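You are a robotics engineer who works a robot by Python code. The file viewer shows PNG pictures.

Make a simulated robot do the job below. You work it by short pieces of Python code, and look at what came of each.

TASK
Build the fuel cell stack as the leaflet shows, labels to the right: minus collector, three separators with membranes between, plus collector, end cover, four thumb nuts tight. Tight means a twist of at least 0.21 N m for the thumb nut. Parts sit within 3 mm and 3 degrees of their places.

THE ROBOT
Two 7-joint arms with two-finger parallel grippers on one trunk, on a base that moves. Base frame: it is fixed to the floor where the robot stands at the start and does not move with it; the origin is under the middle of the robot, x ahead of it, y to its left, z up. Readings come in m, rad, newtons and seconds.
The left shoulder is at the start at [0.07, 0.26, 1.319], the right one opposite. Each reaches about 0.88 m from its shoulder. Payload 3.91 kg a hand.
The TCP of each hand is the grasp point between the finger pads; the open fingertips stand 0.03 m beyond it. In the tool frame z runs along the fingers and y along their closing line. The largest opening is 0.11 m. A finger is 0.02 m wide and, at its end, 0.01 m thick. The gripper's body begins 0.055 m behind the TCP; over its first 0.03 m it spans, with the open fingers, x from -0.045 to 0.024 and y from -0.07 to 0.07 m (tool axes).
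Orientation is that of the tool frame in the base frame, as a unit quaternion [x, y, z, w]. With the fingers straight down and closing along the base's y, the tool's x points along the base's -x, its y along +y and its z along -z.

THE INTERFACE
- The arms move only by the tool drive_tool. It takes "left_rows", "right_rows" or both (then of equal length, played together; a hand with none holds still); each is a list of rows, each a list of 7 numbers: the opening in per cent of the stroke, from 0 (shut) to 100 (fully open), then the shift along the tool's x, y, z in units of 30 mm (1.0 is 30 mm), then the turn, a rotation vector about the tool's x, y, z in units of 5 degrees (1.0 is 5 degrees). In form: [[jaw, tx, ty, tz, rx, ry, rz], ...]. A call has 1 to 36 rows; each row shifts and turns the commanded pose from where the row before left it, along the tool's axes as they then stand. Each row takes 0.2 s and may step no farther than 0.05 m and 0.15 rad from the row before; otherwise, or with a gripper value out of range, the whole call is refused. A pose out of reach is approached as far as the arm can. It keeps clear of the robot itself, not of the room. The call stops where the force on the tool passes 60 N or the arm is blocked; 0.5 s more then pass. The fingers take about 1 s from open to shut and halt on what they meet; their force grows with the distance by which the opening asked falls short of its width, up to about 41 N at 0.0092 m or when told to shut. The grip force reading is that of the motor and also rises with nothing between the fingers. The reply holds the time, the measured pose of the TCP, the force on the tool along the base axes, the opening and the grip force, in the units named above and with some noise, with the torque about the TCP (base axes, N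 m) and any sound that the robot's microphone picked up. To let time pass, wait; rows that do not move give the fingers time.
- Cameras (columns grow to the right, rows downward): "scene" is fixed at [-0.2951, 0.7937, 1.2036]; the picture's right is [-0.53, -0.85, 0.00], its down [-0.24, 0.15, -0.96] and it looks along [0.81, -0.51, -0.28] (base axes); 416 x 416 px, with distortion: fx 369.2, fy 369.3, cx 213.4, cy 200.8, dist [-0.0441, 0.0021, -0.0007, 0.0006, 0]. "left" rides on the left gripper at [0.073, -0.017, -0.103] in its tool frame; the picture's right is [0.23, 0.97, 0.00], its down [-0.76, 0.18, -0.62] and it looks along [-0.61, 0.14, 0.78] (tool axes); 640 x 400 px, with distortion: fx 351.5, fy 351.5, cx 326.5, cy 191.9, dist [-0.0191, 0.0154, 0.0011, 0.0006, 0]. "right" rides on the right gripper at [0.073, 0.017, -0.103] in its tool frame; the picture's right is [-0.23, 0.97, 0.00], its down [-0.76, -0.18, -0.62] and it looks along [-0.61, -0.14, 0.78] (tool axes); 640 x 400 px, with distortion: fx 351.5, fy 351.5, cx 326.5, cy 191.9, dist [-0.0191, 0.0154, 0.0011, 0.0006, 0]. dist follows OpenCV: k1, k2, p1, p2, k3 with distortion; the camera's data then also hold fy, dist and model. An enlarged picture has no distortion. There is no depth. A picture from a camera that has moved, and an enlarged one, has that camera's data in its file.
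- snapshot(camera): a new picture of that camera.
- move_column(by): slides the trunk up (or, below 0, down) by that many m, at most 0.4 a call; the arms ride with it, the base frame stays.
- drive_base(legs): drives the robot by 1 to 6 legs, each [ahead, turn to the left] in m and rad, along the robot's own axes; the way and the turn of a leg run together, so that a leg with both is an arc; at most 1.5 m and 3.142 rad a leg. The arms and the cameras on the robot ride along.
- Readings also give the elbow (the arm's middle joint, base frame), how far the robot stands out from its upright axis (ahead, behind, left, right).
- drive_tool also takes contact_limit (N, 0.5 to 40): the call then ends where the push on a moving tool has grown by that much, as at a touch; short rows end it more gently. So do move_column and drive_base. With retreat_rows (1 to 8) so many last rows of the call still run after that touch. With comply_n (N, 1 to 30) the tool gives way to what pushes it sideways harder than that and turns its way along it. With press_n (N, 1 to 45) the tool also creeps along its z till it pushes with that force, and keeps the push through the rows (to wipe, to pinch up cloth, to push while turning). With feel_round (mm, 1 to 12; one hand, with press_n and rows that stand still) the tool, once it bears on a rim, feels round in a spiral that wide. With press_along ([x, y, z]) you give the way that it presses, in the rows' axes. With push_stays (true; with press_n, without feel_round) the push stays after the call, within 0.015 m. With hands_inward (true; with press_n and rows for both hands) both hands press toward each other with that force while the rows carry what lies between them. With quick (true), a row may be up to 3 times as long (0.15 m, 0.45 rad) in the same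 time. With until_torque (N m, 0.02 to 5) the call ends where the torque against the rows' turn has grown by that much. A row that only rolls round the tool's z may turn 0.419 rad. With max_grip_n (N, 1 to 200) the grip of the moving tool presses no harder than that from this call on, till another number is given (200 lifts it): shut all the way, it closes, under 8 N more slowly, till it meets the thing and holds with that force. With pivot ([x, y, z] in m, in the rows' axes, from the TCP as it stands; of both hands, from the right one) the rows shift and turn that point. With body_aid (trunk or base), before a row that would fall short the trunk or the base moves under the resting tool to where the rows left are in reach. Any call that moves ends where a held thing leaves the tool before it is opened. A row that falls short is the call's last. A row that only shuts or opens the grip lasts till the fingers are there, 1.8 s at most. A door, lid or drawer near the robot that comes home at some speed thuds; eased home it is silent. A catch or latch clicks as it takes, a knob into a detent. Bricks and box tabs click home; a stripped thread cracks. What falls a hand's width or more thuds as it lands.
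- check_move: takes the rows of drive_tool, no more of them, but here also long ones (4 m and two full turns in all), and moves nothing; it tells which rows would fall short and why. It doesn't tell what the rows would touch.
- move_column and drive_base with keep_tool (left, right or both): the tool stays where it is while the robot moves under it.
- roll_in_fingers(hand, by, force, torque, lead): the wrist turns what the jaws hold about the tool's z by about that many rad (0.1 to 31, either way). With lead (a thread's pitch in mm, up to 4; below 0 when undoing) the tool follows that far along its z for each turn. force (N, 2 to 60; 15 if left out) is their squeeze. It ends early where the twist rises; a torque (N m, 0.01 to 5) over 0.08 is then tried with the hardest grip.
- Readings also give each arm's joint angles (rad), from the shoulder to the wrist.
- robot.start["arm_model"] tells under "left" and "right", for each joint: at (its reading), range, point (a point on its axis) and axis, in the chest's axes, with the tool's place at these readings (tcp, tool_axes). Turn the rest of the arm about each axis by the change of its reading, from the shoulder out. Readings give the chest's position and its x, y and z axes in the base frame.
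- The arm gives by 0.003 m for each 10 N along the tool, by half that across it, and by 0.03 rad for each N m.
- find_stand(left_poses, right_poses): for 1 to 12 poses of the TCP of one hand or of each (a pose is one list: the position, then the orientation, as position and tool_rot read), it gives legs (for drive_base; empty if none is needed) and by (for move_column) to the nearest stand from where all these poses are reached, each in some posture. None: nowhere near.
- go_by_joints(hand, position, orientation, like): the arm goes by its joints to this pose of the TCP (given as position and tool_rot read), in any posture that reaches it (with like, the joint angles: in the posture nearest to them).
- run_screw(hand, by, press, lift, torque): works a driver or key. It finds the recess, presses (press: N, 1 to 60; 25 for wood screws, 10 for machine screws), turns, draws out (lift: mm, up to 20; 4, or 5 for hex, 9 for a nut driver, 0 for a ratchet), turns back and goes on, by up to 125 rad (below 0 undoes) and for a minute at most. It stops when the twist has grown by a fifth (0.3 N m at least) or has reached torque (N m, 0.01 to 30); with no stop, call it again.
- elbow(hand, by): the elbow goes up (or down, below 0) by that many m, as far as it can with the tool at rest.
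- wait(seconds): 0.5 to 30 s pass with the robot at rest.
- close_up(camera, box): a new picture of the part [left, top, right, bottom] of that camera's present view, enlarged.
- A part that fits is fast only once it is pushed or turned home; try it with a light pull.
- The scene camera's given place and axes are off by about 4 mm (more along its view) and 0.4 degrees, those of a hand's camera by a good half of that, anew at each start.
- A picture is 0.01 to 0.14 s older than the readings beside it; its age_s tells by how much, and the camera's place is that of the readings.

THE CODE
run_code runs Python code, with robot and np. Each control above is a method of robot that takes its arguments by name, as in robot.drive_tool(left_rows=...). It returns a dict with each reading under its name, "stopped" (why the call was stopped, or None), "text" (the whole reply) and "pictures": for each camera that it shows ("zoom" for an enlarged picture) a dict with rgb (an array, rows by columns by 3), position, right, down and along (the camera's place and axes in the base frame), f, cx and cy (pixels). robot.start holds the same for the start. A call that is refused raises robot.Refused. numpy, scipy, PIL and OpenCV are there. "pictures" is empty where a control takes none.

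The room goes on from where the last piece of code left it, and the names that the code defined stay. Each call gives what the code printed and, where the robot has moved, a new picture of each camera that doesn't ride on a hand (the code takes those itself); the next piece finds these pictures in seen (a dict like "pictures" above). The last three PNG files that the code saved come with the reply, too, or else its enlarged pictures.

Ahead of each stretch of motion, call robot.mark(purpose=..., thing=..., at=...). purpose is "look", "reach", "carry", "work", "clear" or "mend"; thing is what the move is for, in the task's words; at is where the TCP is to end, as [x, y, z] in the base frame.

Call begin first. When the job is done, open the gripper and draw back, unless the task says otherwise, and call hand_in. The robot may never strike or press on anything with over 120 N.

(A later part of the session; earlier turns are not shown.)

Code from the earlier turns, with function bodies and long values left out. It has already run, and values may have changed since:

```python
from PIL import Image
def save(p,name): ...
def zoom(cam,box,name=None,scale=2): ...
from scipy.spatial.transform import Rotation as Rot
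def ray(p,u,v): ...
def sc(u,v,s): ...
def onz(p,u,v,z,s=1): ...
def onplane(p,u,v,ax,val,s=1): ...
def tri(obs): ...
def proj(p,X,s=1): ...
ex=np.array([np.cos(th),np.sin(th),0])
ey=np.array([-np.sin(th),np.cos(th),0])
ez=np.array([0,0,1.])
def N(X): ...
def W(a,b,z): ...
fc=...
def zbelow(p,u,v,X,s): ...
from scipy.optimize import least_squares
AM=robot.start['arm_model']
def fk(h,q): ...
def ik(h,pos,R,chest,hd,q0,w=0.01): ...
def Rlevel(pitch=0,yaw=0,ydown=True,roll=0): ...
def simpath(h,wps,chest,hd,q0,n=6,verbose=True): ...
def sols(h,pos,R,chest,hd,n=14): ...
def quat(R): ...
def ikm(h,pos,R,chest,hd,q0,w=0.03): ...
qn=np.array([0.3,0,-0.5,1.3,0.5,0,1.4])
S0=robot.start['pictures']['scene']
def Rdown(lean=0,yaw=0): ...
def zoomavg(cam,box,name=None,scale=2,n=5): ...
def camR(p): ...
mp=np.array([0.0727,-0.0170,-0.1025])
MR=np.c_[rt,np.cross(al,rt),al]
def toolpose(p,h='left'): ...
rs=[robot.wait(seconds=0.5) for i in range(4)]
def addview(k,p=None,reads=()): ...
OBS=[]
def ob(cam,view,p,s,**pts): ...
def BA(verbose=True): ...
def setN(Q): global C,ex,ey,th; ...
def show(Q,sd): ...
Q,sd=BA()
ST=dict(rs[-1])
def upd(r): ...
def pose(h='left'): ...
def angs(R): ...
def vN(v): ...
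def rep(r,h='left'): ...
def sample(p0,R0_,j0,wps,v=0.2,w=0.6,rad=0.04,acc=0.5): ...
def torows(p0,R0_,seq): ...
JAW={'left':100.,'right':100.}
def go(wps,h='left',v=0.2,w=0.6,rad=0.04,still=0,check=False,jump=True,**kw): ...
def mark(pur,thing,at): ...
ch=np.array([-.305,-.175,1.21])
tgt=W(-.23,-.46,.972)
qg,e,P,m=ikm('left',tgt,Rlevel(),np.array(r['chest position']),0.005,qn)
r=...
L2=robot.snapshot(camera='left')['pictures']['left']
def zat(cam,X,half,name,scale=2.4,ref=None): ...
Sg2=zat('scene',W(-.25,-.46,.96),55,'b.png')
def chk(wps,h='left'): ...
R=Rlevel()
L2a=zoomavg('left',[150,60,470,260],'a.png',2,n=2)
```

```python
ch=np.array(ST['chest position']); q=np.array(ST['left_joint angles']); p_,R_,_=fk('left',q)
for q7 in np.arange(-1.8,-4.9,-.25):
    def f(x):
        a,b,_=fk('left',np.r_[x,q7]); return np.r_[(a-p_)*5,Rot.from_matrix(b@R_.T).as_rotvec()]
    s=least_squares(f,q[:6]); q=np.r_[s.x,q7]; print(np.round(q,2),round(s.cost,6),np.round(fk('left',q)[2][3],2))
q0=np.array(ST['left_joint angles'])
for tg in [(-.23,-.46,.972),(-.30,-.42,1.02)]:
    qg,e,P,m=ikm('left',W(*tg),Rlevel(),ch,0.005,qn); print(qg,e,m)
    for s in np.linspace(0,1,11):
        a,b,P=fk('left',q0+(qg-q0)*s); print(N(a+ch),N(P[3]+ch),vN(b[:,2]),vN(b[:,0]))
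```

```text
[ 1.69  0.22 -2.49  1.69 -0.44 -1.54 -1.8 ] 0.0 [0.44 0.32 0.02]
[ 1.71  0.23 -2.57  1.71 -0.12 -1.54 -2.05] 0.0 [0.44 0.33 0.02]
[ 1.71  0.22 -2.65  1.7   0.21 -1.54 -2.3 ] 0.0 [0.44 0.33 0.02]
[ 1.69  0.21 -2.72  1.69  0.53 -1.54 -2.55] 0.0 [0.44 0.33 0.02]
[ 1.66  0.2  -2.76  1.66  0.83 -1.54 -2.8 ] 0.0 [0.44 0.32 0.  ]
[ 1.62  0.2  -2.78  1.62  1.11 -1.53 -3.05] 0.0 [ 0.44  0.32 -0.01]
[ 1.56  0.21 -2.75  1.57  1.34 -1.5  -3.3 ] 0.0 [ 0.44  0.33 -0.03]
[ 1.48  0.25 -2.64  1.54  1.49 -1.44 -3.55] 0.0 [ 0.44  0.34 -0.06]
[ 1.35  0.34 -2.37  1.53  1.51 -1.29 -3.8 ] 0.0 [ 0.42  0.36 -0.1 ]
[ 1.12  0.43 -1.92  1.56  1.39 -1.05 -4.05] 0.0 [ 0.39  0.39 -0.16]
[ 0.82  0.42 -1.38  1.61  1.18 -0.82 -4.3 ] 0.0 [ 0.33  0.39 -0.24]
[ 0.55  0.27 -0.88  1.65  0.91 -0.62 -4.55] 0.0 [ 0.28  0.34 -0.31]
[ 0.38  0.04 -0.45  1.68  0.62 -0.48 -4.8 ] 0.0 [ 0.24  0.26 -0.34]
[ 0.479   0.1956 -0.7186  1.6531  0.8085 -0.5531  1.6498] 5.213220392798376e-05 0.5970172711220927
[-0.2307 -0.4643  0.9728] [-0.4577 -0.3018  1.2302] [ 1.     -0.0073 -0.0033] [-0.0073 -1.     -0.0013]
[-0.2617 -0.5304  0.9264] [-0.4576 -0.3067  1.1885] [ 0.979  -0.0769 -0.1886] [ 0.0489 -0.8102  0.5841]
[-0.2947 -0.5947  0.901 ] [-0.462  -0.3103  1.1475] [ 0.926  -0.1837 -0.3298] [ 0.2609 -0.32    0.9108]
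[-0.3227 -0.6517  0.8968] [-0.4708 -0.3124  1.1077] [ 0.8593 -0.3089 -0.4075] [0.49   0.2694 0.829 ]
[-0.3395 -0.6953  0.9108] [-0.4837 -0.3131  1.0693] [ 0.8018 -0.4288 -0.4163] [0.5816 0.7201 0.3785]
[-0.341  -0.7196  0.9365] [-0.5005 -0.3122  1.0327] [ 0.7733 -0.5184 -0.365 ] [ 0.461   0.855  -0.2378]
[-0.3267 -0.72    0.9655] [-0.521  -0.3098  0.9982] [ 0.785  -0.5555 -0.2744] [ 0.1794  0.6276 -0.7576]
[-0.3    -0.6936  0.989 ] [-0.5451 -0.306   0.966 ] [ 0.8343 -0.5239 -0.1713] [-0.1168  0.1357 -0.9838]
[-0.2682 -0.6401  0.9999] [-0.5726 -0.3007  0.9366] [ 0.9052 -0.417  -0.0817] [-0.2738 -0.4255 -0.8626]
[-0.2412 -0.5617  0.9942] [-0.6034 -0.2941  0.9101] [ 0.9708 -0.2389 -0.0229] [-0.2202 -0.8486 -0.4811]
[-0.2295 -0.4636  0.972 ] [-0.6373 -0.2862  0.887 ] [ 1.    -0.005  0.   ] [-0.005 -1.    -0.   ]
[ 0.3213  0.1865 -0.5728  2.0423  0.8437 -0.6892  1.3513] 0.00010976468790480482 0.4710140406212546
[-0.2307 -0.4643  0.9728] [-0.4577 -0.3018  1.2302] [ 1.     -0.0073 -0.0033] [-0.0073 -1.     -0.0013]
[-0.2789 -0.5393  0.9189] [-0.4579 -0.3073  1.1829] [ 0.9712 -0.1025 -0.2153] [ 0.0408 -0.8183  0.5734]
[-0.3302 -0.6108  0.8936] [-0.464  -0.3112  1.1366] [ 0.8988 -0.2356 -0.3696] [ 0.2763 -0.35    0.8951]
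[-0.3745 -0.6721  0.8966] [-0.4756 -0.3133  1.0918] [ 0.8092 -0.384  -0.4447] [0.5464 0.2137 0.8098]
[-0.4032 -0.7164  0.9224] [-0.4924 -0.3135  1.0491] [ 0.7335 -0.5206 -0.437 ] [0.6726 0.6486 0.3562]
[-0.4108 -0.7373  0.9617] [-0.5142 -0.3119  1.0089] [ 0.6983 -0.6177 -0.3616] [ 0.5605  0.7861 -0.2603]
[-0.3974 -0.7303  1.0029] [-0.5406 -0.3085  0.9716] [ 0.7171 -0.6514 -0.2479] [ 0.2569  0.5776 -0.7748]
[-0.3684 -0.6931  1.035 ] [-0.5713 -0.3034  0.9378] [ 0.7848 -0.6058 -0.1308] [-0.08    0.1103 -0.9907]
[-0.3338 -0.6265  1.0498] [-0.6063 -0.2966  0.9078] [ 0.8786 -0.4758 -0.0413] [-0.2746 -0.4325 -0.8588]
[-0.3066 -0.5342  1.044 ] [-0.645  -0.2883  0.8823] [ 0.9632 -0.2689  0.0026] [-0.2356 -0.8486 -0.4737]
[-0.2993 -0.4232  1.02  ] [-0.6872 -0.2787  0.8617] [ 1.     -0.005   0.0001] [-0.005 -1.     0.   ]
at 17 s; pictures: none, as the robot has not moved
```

```python
ob('L',2,L2a,2,l0L=(341,420,4),l1L=(476,511,3),l2L=(621,627,3),l3L=(782,752,3),covNL=(137,364,3))
ob('S',2,Sg2,2.4,fmm=(370,263,2),fpm=(343,620,2))
Q,sd=BA(); setN(Q); show(Q,sd)
def RL(pitch=0,yaw=0,roll=0): return Rlevel(pitch,yaw,False,roll)
def angs(R):
    Nn=np.c_[ex,ey,ez]; D=Nn.T@R@RL().T@Nn; y,p,r=Rot.from_matrix(D).as_euler('ZYX',degrees=True); return np.round([p,y,r],2)
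qn2=qn.copy(); qn2[6]-=np.pi
q0=np.array(ST['left_joint angles']); tg=W(-.24,-.46,.97)
qg,e,P,m=ikm('left',tg,RL(),ch,0.005,qn2); print(qg,e,m)
K=12; rg=np.array(AM['left']['range']); pa=fk('left',q0)[0]; pb=fk('left',qg)[0]
def f(x):
    Qs=np.vstack([q0,x.reshape(K-1,7),qg]); out=[np.diff(Qs,axis=0).ravel(),2*np.diff(Qs,2,axis=0).ravel()]
    for i in range(1,K):
        s=i/K; a,b,_=fk('left',Qs[i]); out.append(6*(a-(pa+(pb-pa)*s+np.sin(np.pi*s)*np.array([-.06,0,.03]))))
        out.append(10*np.maximum(0,np.minimum(.25,.07+s)-np.minimum(Qs[i]-rg[:,0],rg[:,1]-Qs[i])))
    return np.concatenate(out)
s=least_squares(f,np.linspace(q0,qg,K+1)[1:-1].ravel(),max_nfev=25); Qs=np.vstack([q0,s.x.reshape(K-1,7),qg])
for q in Qs:
    a,b,P=fk('left',q); print(np.round(q,2),np.round(N(a+ch),3),np.round(N(P[3]+ch),2),np.round(vN(b[:,2]),2),np.round(vN(b[:,0]),2))
```

```text
out ('L', 0, 'pRF') [0.5415 2.2594]
rms 0.487084535587993
S [ 0.0037 -0.0001 -0.0015 -0.0012  0.0024  0.0015] [0.0015 0.0015 0.001  0.0008 0.001  0.0016]
L [-0.002   0.0011  0.0026 -0.0036 -0.002   0.0017] [0.0003 0.0001 0.0009 0.001  0.0016 0.0014]
('v', 0) [ 0.0002 -0.0001 -0.     -0.0007 -0.0003  0.0006] 
('v', 1) [-0.0004  0.     -0.0001  0.0007  0.0001 -0.0001] 
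('v', 2) [ 0.      0.      0.0002  0.0001 -0.      0.    ] 
nest [0.0033 0.0012 0.0009 0.1751 0.1102 0.0499 0.1402 0.8385 0.1297 0.1562
 0.8628 0.1646 0.1296 0.8171] [0.0008 0.0007 0.0016 0.0005 0.0002 0.0003 0.0003 0.0008 0.0004 0.0003
 0.0008 0.0005 0.0003 0.0008]
tool [ 0.0231  0.046   0.0252 -0.0651  0.0097  0.0559  0.0292] 
l0L [-0.052  -0.3244  1.0287] [0.0008 0.0009 0.001 ]
l1L [-0.0798 -0.3272  0.9935] [0.0007 0.0007 0.0008]
covNL [-0.0146 -0.3035  1.0884] [0.0007 0.0006 0.0007]
hNL [ 0.03   -0.3189  1.0896] [0.0011 0.0009 0.0009]
n1 [-0.2517  0.0801  0.8019] [0.0009 0.0008 0.0009]
n2 [-0.2472 -0.0013  0.8018] [0.0008 0.0007 0.0009]
n3 [-0.254 -0.06   0.802] [0.0008 0.0007 0.0009]
n4 [-0.25   -0.1051  0.8017] [0.0008 0.0007 0.0009]
scNR [-0.1931 -0.1882  0.7971] [0.0009 0.0007 0.001 ]
peg1 [-0.2501  0.1052  0.7937] [0.0009 0.0008 0.0009]
peg2 [-0.2498  0.0349  0.7936] [0.0009 0.0008 0.0009]
peg3 [-0.25   -0.0349  0.7936] [0.0008 0.0007 0.0009]
scNL [-0.1928  0.1882  0.7975] [0.001  0.0009 0.0009]
l2L [-0.1082 -0.3254  0.9584] [0.0008 0.0006 0.0008]
l3L [-0.1361 -0.3236  0.9228] [0.0008 0.0006 0.0007]
l4L [-0.1638 -0.328   0.8869] [0.001  0.0007 0.001 ]
l5L [-0.1924 -0.3253  0.8509] [0.001  0.0007 0.001 ]
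l6L [-0.2211 -0.3233  0.8152] [0.001  0.0008 0.0011]
l6R [-0.2207 -0.593   0.8145] [0.0014 0.0014 0.0013]
l5R [-0.1931 -0.593   0.8519] [0.0015 0.0014 0.0012]
[ 0.4506  0.1884 -0.708   1.686   0.8176 -0.5476 -1.5241] 5.59426385092248e-05 0.5898084303007304
[ 1.69  0.22 -2.49  1.69 -0.45 -1.54 -1.79] [-0.231 -0.465  0.973] [-0.46 -0.3   1.23] [ 1.   -0.01 -0.  ] [-0.01 -1.   -0.  ]
[ 1.64  0.36 -2.31  1.78 -0.33 -1.53 -1.77] [-0.245 -0.464  0.975] [-0.46 -0.26  1.21] [ 0.99  0.03 -0.1 ] [ 0.06 -0.94  0.33]
[ 1.57  0.48 -2.13  1.86 -0.2  -1.5  -1.75] [-0.258 -0.463  0.983] [-0.47 -0.21  1.19] [ 0.98  0.03 -0.2 ] [ 0.14 -0.78  0.61]
[ 1.48  0.58 -1.96  1.94 -0.08 -1.46 -1.72] [-0.271 -0.461  0.99 ] [-0.48 -0.18  1.17] [ 0.96 -0.   -0.27] [ 0.22 -0.56  0.8 ]
[ 1.36  0.66 -1.8   2.    0.04 -1.41 -1.7 ] [-0.281 -0.459  0.995] [-0.5  -0.15  1.14] [ 0.95 -0.06 -0.32] [ 0.29 -0.31  0.91]
[ 1.23  0.71 -1.64  2.04  0.16 -1.34 -1.68] [-0.288 -0.458  0.999] [-0.52 -0.13  1.11] [ 0.93 -0.12 -0.34] [ 0.33 -0.06  0.94]
[ 1.1   0.73 -1.5   2.05  0.28 -1.26 -1.66] [-0.291 -0.458  1.   ] [-0.54 -0.12  1.07] [ 0.93 -0.18 -0.33] [0.36 0.18 0.91]
[ 0.95  0.72 -1.36  2.04  0.39 -1.16 -1.64] [-0.289 -0.458  0.999] [-0.55 -0.12  1.04] [ 0.93 -0.23 -0.3 ] [0.37 0.4  0.84]
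[ 0.82  0.68 -1.22  2.01  0.49 -1.06 -1.61] [-0.283 -0.46   0.995] [-0.57 -0.13  1.  ] [ 0.94 -0.25 -0.25] [0.35 0.59 0.72]
[ 0.69  0.6  -1.09  1.95  0.58 -0.94 -1.59] [-0.273 -0.462  0.991] [-0.59 -0.15  0.97] [ 0.95 -0.25 -0.18] [0.3  0.76 0.58]
[ 0.59  0.49 -0.96  1.87  0.67 -0.82 -1.57] [-0.261 -0.464  0.985] [-0.61 -0.19  0.93] [ 0.97 -0.2  -0.11] [0.23 0.89 0.4 ]
[ 0.51  0.35 -0.83  1.78  0.75 -0.69 -1.55] [-0.248 -0.465  0.98 ] [-0.63 -0.23  0.9 ] [ 0.99 -0.12 -0.04] [0.13 0.97 0.2 ]
[ 0.45  0.19 -0.71  1.69  0.82 -0.55 -1.52] [-0.24  -0.464  0.97 ] [-0.65 -0.29  0.88] [ 1.   -0.01  0.  ] [0.01 1.   0.  ]
at 17 s; pictures: none, as the robot has not moved
```

```python
Rc=np.array(ST['chest axes']).T
def fkw(q): a,b,P=fk('left',q); return Rc@a+ch,Rot.from_matrix(Rc@b).as_matrix()
sw=[fkw(q) for q in Qs[1:]]
chk(sw); chk(sw+[(W(-.105,-.46,.959),RL()),(W(-.42,-.46,.965),RL()),(W(-.41,-.1,.95),RL()),(W(-.17,0,.87),RL(8))])
hull=np.array([[0,.068,.03],[0,-.068,.03],[0,.073,-.06],[0,-.073,-.06],[.105,-.02,-.1]])
for qa,qb in ((Qs[0],Qs[6]),(Qs[6],Qs[12])):
    for s in np.linspace(0,1,7):
        a,b=fkw(qa+(qb-qa)*s); H=np.array([N(a+b@x) for x in hull]); print(np.round(N(a),3),'lowest',np.round(H[H[:,2].argmin()],3),'front',np.round(H[H[:,0].argmax()],3))
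```

```text
every row is in reach
every row is in reach
[-0.231 -0.46   0.973] lowest [-0.292 -0.46   0.9  ] front [-0.201 -0.46   1.041]
[-0.259 -0.479  0.937] lowest [-0.24  -0.5    0.868] front [-0.218 -0.459  0.996]
[-0.281 -0.495  0.921] lowest [-0.27  -0.535  0.86 ] front [-0.235 -0.458  0.966]
[-0.295 -0.504  0.923] lowest [-0.287 -0.56   0.875] front [-0.248 -0.453  0.95 ]
[-0.3   -0.501  0.939] lowest [-0.29  -0.568  0.908] front [-0.255 -0.443  0.947]
[-0.298 -0.485  0.966] lowest [-0.283 -0.557  0.953] front [-0.258 -0.423  0.955]
[-0.291 -0.454  1.   ] lowest [-0.257 -0.393  0.974] front [-0.257 -0.393  0.974]
[-0.291 -0.454  1.   ] lowest [-0.257 -0.393  0.974] front [-0.257 -0.393  0.974]
[-0.283 -0.496  1.008] lowest [-0.247 -0.444  0.969] front [-0.247 -0.444  0.969]
[-0.273 -0.522  1.018] lowest [-0.237 -0.482  0.967] front [-0.237 -0.482  0.967]
[-0.262 -0.531  1.024] lowest [-0.227 -0.503  0.965] front [-0.227 -0.503  0.965]
[-0.25  -0.523  1.02 ] lowest [-0.303 -0.48   0.955] front [-0.217 -0.506  0.956]
[-0.241 -0.498  1.003] lowest [-0.299 -0.476  0.931] front [-0.21  -0.491  0.936]
[-0.24  -0.459  0.97 ] lowest [-0.3   -0.459  0.897] front [-0.21  -0.459  1.038]
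at 17 s; pictures: scene
```

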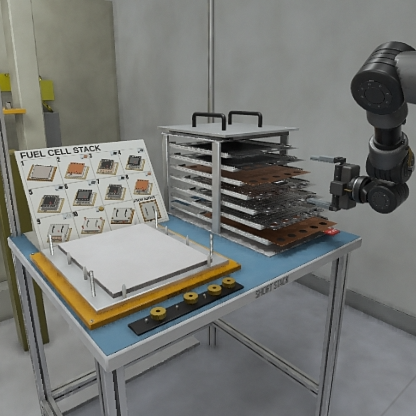

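```python
wps=[(a,b,18) for a,b in sw[:-1]]+[(W(-.24,-.46,.962),RL(),18),(W(-.17,-.46,.9585),RL(),18)]
p0,R0_=pose(); seq=sample(p0,R0_,18,wps,v=.12,w=.68); print(len(seq))
ok=True
for extra in ([(W(-.105,-.46,.959),RL()),(W(-.42,-.46,.965),RL()),(W(-.41,-.1,.95),RL()),(W(-.17,0,.87),RL(8)),(W(-.25,0,.89),RL(8)),(W(-.2,-.46,1.03),RL()),(W(-.05,-.46,1.03),RL()),(W(-.38,-.46,1.04),RL())],
              [(W(-.33,-.515,.82),RL()),(W(-.26,-.515,.815),RL()),(W(-.56,-.515,.822),RL()),(W(-.56,-.4,.9),RL()),(W(-.5,-.15,.92),RL()),(W(-.21,-.057,.87),RL(8))]):
    t=robot.check_move(left_rows=torows(p0,R0_,seq+[(a,b,18) for a,b in extra]))['text']; print(t); ok&=t.startswith('every')
if ok:
    mark('reach','minus collector',wps[-1][0])
    r=go(wps,v=.12,w=.68); print(N(r['left_elbow']),r['chest position'])
    L3=robot.snapshot(camera='left')['pictures']['left']; addview(3,L3,[r]); Image.fromarray(L3['rgb']).resize((1280,800),Image.LANCZOS).save('a.png')
    Sg3=zat('scene',W(-.19,-.46,.96),50,'b.png')
```

```text
30
Traceback (most recent call last):
  File "code24", line 7, in <module>
    t=robot.check_move(left_rows=torows(p0,R0_,seq+[(a,b,18) for a,b in extra]))['text']; print(t); ok&=t.startswith('every')
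      ~~~~~~~~~~~~~~~~^^^^^^^^^^^^^^^^^^^^^^^^^^^^^^^^^^^^^^^^^^^^^^^^^^^^^^^^^^
Refused: the rows must be a list of 1 to 36 entries
at 17 s; pictures: none, as the robot has not moved
```

```python
ok=True
for extra in ([(W(-.105,-.46,.959),RL()),(W(-.42,-.46,.965),RL()),(W(-.41,-.1,.95),RL()),(W(-.17,0,.87),RL(8)),(W(-.25,0,.89),RL(8)),(W(-.2,-.46,1.03),RL()),(W(-.05,-.46,1.03),RL()),(W(-.38,-.46,1.04),RL())],
              [(W(-.33,-.515,.82),RL()),(W(-.26,-.515,.815),RL()),(W(-.56,-.515,.822),RL()),(W(-.56,-.4,.9),RL()),(W(-.5,-.15,.92),RL()),(W(-.21,-.057,.87),RL(8))]):
    t=robot.check_move(left_rows=torows(p0,R0_,seq[1::2]+[(a,b,18) for a,b in extra]))['text']; print(t); ok&=t.startswith('every')
if ok:
    mark('reach','minus collector',wps[-1][0])
    r=go(wps,v=.12,w=.68); print(N(r['left_elbow']),r['chest position'])
    L3=robot.snapshot(camera='left')['pictures']['left']; addview(3,L3,[r]); Image.fromarray(L3['rgb']).resize((1280,800),Image.LANCZOS).save('a.png')
    Sg3=zat('scene',W(-.19,-.46,.96),50,'b.png')
```

```text
every row is in reach
every row is in reach
t 23.1 stop None N [-0.1688 -0.462   0.9579] pitch,yaw,roll [-0.14  0.02  0.33] w 0.0194 g 0.1 F [ 0.3 -0.  -1. ] M [ 0.02 -0.   -0.02] q [ 0.95  0.4  -1.51  1.33  0.95 -0.81 -0.78]
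    ["left joints allow a turn about the tool's z of: [3.665, -4.538]"]
[-0.5268 -0.2356  1.0031] [-0.3053, -0.1765, 1.2088]
at 23 s; pictures: scene, a.png, b.png
```

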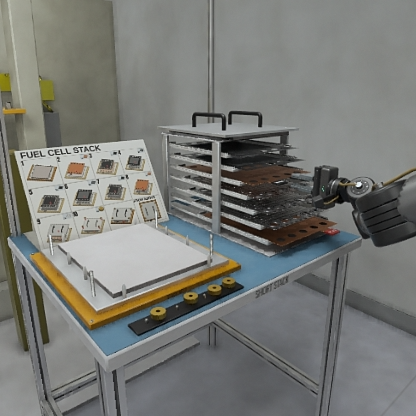

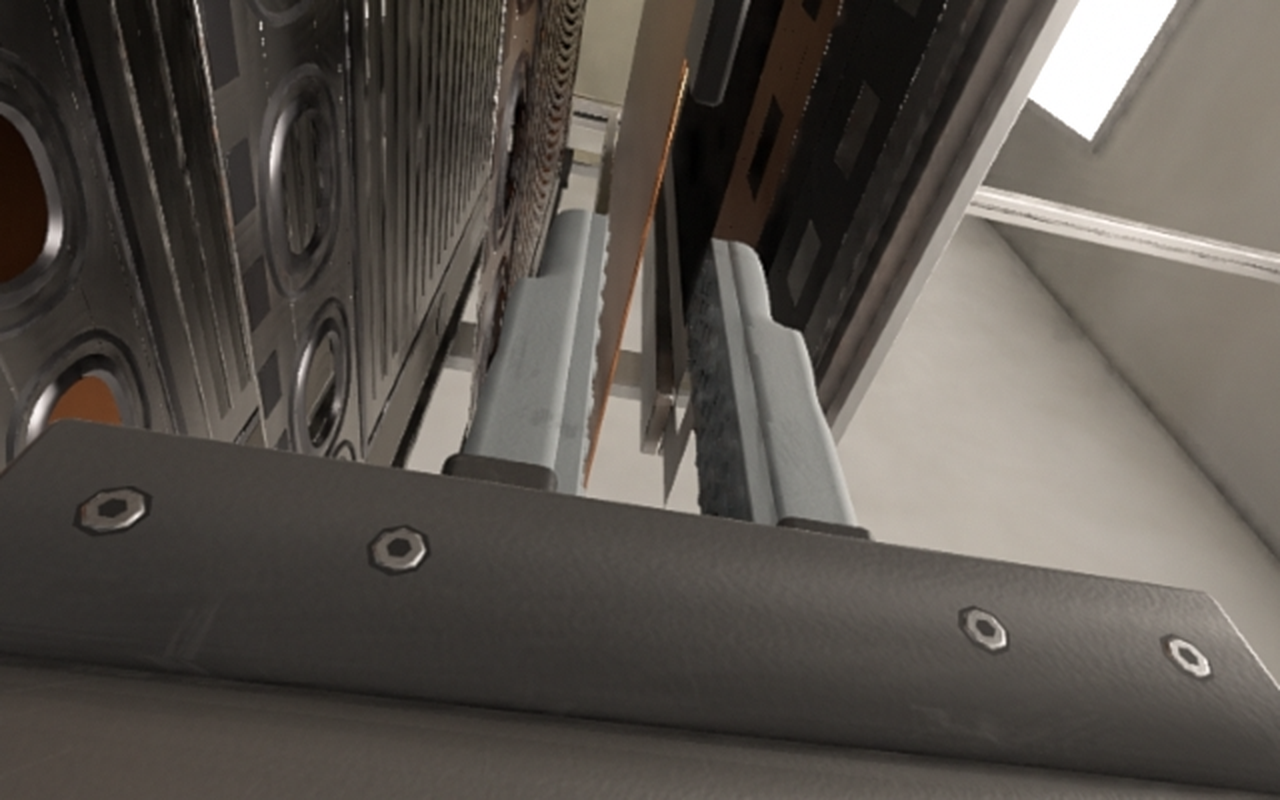

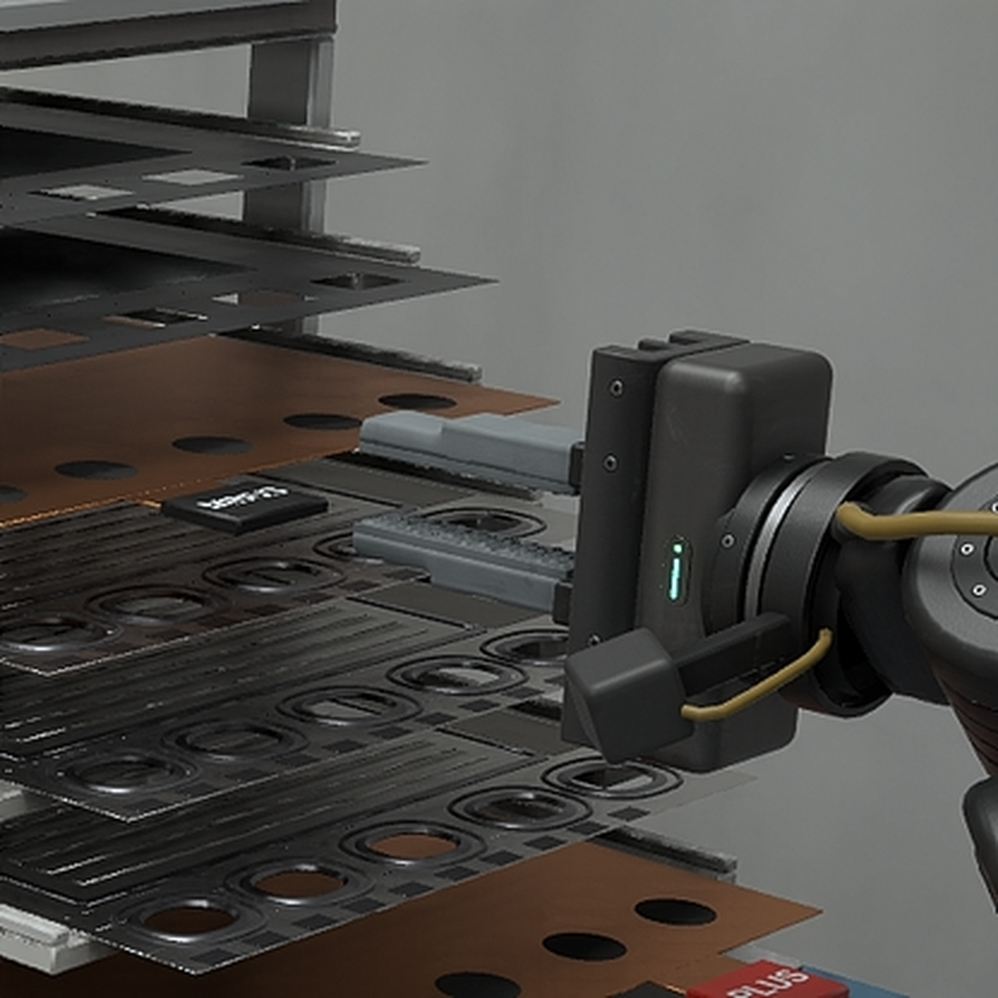

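```python
def cor(p):
    q=dict(p)
    if np.allclose(p['position'],S0['position']):
        q['position']=p['position']+Q['S'][:3]; R=Rot.from_rotvec(Q['S'][3:]).as_matrix()@camR(p)
    else:
        t,Rt=toolpose(p); q['position']=t+Rt@(mp+Q['L'][:3]); R=Rt@Rot.from_rotvec(Q['L'][3:]).as_matrix()@MR
    q['right'],q['down'],q['along']=R.T; return q
def onN(p,u,v,ax,val,s):
    o,d=ray(cor(p),*sc(u,v,s)); o=N(o); d=vN(d); return o+d*(val-o[ax])/d[ax]
print(onN(L3,686,62,0,-.108,2),onN(L3,586,487,0,-.108,2),onN(L3,664,503,0,-.08,2))
ob('L',3,L3,2,l2R=(586,487,1.5),l2T=(686,62,3)); ob('S',3,Sg3,2.4,l2R=(560,401,2),l2T=(243,475,8))
Q,sd=BA(); setN(Q); print(Q['S'],Q['L'],Q['nest'],Q['tool'])
lv=[1.0304-.036*i for i in range(7)]
for i,(z,(p,a,b)) in enumerate(zip(lv,fc)):
    A=onN(p,*a,2,z,2.4);B=onN(p,*b,2,z,2.4); print(A,B,round(np.linalg.norm(A-B),4),N(Q['l%dL'%i]))
print(N(Q['l2R']))
```

```text
[-0.108  -0.4274  0.9563] [-0.108  -0.5626  0.9568] [-0.08   -0.5951  0.9914]
out ('L', 0, 'pRF') [0.5675 2.269 ]
out ('S', 3, 'l2R') [-29.24     0.4435]
rms 1.9213351863095847
[ 0.0032 -0.0009 -0.0018 -0.0008  0.0021  0.0029] [-0.002   0.001   0.003  -0.0037 -0.0026  0.0008] [0.0035 0.0017 0.0021 0.1752 0.1102 0.0499 0.1402 0.8382 0.1298 0.1562
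 0.8626 0.1647 0.1296 0.8169] [ 0.0232  0.046   0.0252 -0.0649  0.0097  0.0559  0.0294]
[-0.0614 -0.3168  1.0304] [-0.0557 -0.5876  1.0304] 0.2708 [-0.0521 -0.3244  1.0284]
[-0.0829 -0.3243  0.9944] [-0.0819 -0.5932  0.9944] 0.2689 [-0.0799 -0.3272  0.9932]
[-0.1088 -0.3249  0.9584] [-0.1085 -0.5946  0.9584] 0.2698 [-0.1083 -0.3254  0.9581]
[-0.1357 -0.324   0.9224] [-0.1354 -0.5939  0.9224] 0.2698 [-0.1362 -0.3235  0.9224]
[-0.1639 -0.3281  0.8864] [-0.1637 -0.5975  0.8864] 0.2694 [-0.1638 -0.328   0.8865]
[-0.1924 -0.3255  0.8504] [-0.1917 -0.5958  0.8504] 0.2704 [-0.1924 -0.3253  0.8505]
[-0.2212 -0.3236  0.8144] [-0.2212 -0.5919  0.8144] 0.2683 [-0.2212 -0.3232  0.8149]
[-0.1008 -0.5742  0.9596]
at 23 s; pictures: none, as the robot has not moved
```

```python
OBS[:]=[o for o in OBS if o[2] not in('l2R','l2T')]
ob('L',3,L3,2,l1R=(664,503,2)); ob('S',3,Sg3,2.4,l1R=(498,281,2))
Q,sd=BA(); setN(Q); print(Q['nest'],N(Q['l1R']),N(Q['l2L']))
g=W(-.103,-.4603,.958)
mark('reach','minus collector',g)
r=go([(g,RL(),18)],v=.1)
r=robot.drive_tool(left_rows=[[0,0,0,0,0,0,0]]); rep(r); G0=pose()
mark('carry','minus collector',W(-.165,0,.87))
r=go([(W(-.11,-.4603,.966),RL(-1),0)],v=.03,still=3)
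L4=robot.snapshot(camera='left')['pictures']['left']; Image.fromarray(L4['rgb']).resize((1280,800),Image.LANCZOS).save('a.png')
Sg4=zoomavg('scene',[160,120,330,240],'b.png',3,n=2)
```

```text
out ('L', 0, 'pRF') [0.5481 2.2601]
rms 0.47991237450172425
[0.0033 0.0013 0.0013 0.1751 0.1102 0.0499 0.1402 0.8384 0.1297 0.1562
 0.8628 0.1646 0.1296 0.8171] [-0.0783 -0.5987  0.9934] [-0.1083 -0.3254  0.9584]
t 24.8 stop None N [-0.103  -0.4598  0.9589] pitch,yaw,roll [-0.14 -0.06 -0.41] w 0.0194 g 0.1 F [0.6 0.3 0.5] M [-0.   -0.01 -0.01] q [ 1.    0.3  -1.4   1.02  0.7  -0.65 -0.57]
    ["left joints allow a turn about the tool's z of: [3.84, -4.189]"]
t 25.3 stop None N [-0.104  -0.4608  0.9576] pitch,yaw,roll [-0.21  0.   -0.25] w 0.001 g 40.6 F [1.8 0.  1.9] M [0.12 0.1  0.09] q [ 1.    0.31 -1.4   1.03  0.7  -0.65 -0.57]
    ['left_mean force: [0.43, 0.0, 0.34]', 'right_mean force: [0.36, 0.0, 0.16]', "left joints allow a turn about the tool's z of: [3.84, -4.189]"]
t 26.8 stop None N [-0.1094 -0.4591  0.9631] pitch,yaw,roll [ 0.63  0.17 -0.01] w 0.001 g 41.4 F [ 0.   0.1 -6.8] M [-0.    0.75  0.06] q [ 1.01  0.34 -1.43  1.1   0.7  -0.71 -0.57]
    ['left_mean force: [0.4, 0.18, -6.14]', 'right_mean force: [0.17, 0.23, 0.06]', "left joints allow a turn about the tool's z of: [3.84, -4.363]"]
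at 27 s; pictures: scene, a.png, b.png
```

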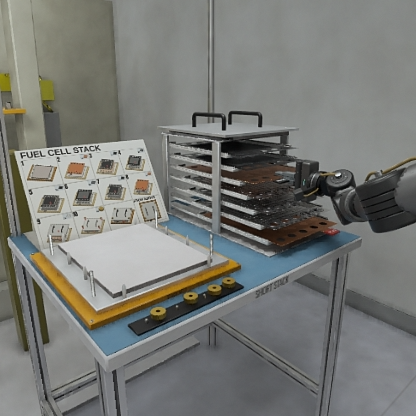

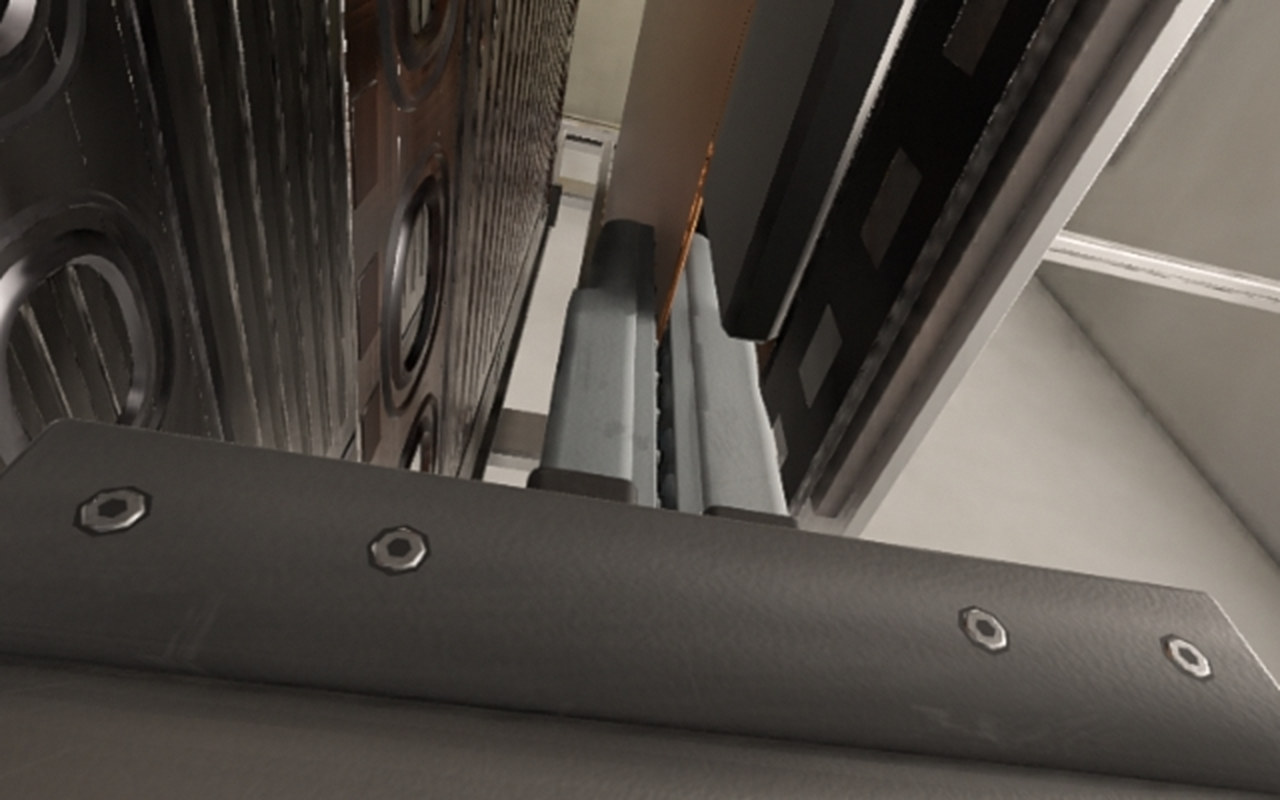

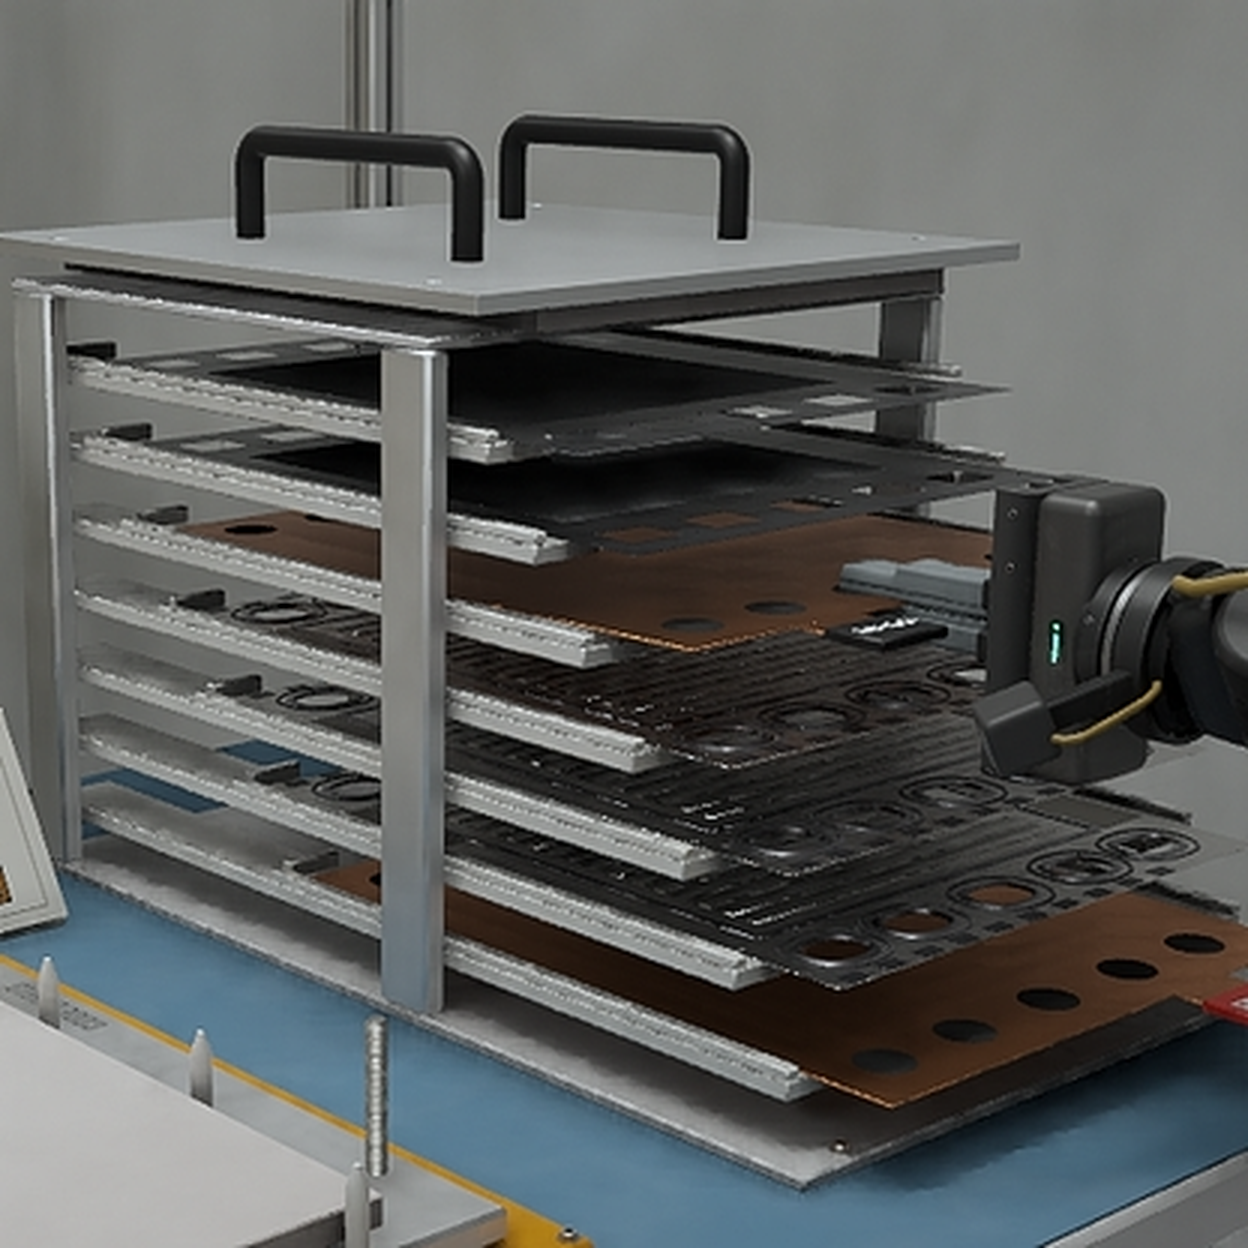

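```python
p,R=pose()
r=go([(p-0.04*ex+0.001*ez,Rot.from_rotvec(-ey*np.radians(2.0)).as_matrix()@R,0)],v=.06,still=3)
L4=robot.snapshot(camera='left')['pictures']['left']; Image.fromarray(L4['rgb']).resize((1280,800),Image.LANCZOS).save('a.png')
Sg4=zoomavg('scene',[180,140,290,220],'b.png',3,n=2)
```

```text
t 29.8 stop None N [-0.1486 -0.4583  0.9668] pitch,yaw,roll [-2.8  -0.17 -0.14] w 0.001 g 40.8 F [-0.3 -0.1 -7.8] M [-0.02  1.26  0.03] q [ 0.97  0.38 -1.5   1.25  0.92 -0.75 -0.72]
    ['left_mean force: [0.02, 0.0, -8.17]', 'right_mean force: [0.11, -0.21, 0.18]', "left joints allow a turn about the tool's z of: [3.491, -4.538]"]
at 30 s; pictures: scene, a.png, b.png
```

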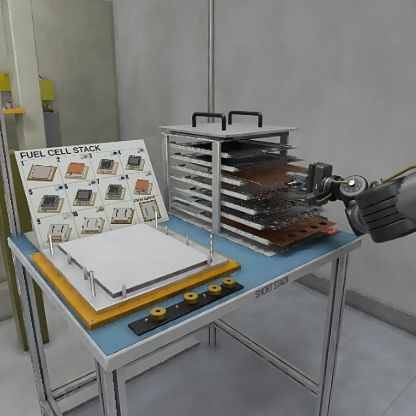

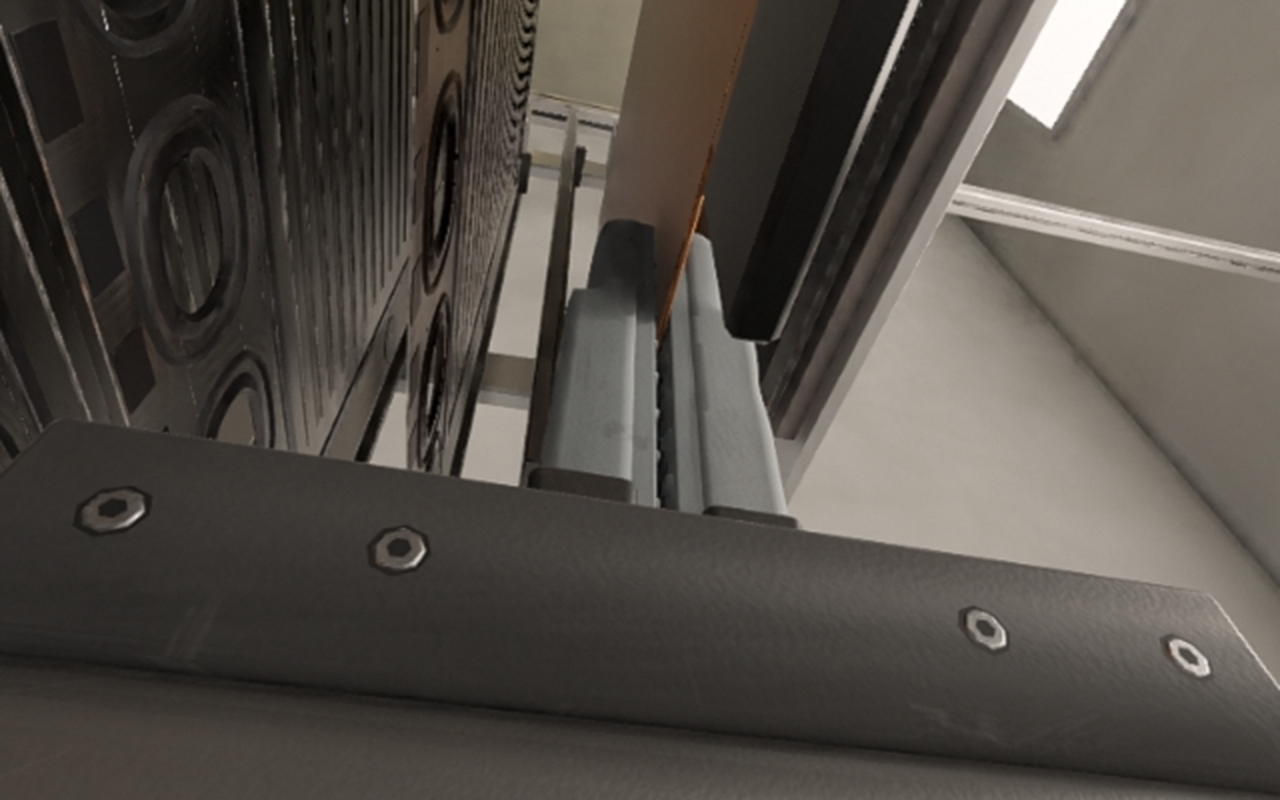

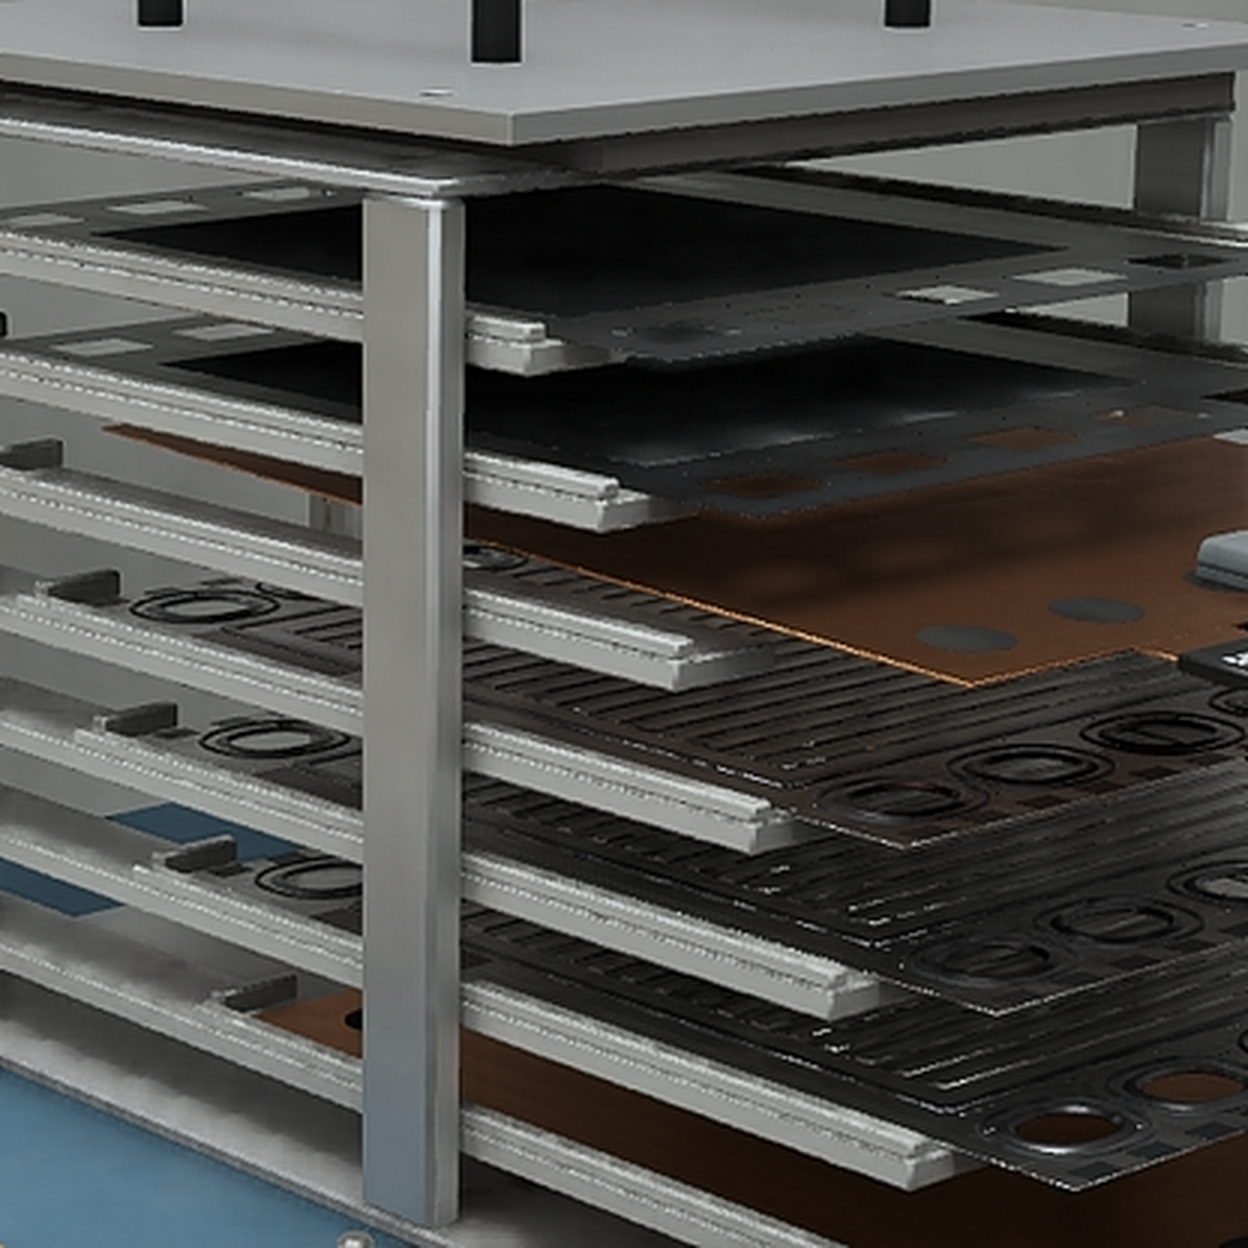

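```python
CMD={'left':(W(-.149,-.459,.967),RL(-2.95,-.05,0)),'right':pose('right')}
def blend(h,a):
    p,R=pose(h); c,Rc_=CMD[h]; CMD[h]=(c+a*(p-c),Rot.from_rotvec(a*Rot.from_matrix(R@Rc_.T).as_rotvec()).as_matrix()@Rc_)
def go(wps,h='left',v=0.2,w=0.6,rad=0.04,still=0,check=False,jump=True,bl=0.25,**kw):
    p0,R0_=CMD[h]; seq=sample(p0,R0_,wps[0][2] if jump else JAW[h],wps,v,w,rad); rows=torows(p0,R0_,seq)+[[float(wps[-1][2])]+[0.]*6]*still
    t=robot.check_move(**{h+'_rows':rows})['text']
    if check: print(len(rows),t); return
    assert t.startswith('every'),t
    r=robot.drive_tool(**{h+'_rows':rows},**kw); JAW[h]=wps[-1][2]; rep(r,h); CMD[h]=seq[-1][:2]
    blend(h,1 if r['stopped'] else bl); return r
def snap(name='a.png',cam='left'):
    p=robot.snapshot(camera=cam)['pictures'][cam]
    if name: Image.fromarray(p['rgb']).resize((1280,800),Image.LANCZOS).save(name)
    return p
def farpose(xf,y,zf,pitch,Lf,yaw=0):
    R=RL(pitch,yaw); return W(xf,y,zf)-R[:,2]*Lf,R
Lf=.335
hp,hR=farpose(.166,0,.85,7,Lf)
mark('carry','minus collector',hp)
r=go([(W(-.21,-.46,.968),RL(-.3),0),(W(-.44,-.46,.969),RL(-.3),0,.06),(W(-.42,-.10,.96),RL(2),0,.12),(W(-.27,0,.93),RL(6),0,.08),(hp,hR,0)],v=.19,still=2)
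L5=snap(); addview(5,L5,[r])
S5a=zoomavg('scene',[40,175,170,305],'b.png',3,n=2); S5b=zoomavg('scene',[130,175,260,305],'c.png',3,n=2)
```

```text
t 37.0 stop None N [-0.1672  0.0001  0.89  ] pitch,yaw,roll [7.4  0.19 0.15] w 0.001 g 40.4 F [-0.1  0.2 -8.8] M [-0.02  1.25 -0.02] q [ 0.61  0.95 -0.84  0.94  0.24  0.09 -0.34]
    ['left_mean force: [0.19, -0.01, -8.4]', 'right_mean force: [0.0, 0.14, -0.34]', "left joints allow a turn about the tool's z of: [3.665, -6.283]"]
at 37 s; pictures: scene, a.png, b.png, c.png
```

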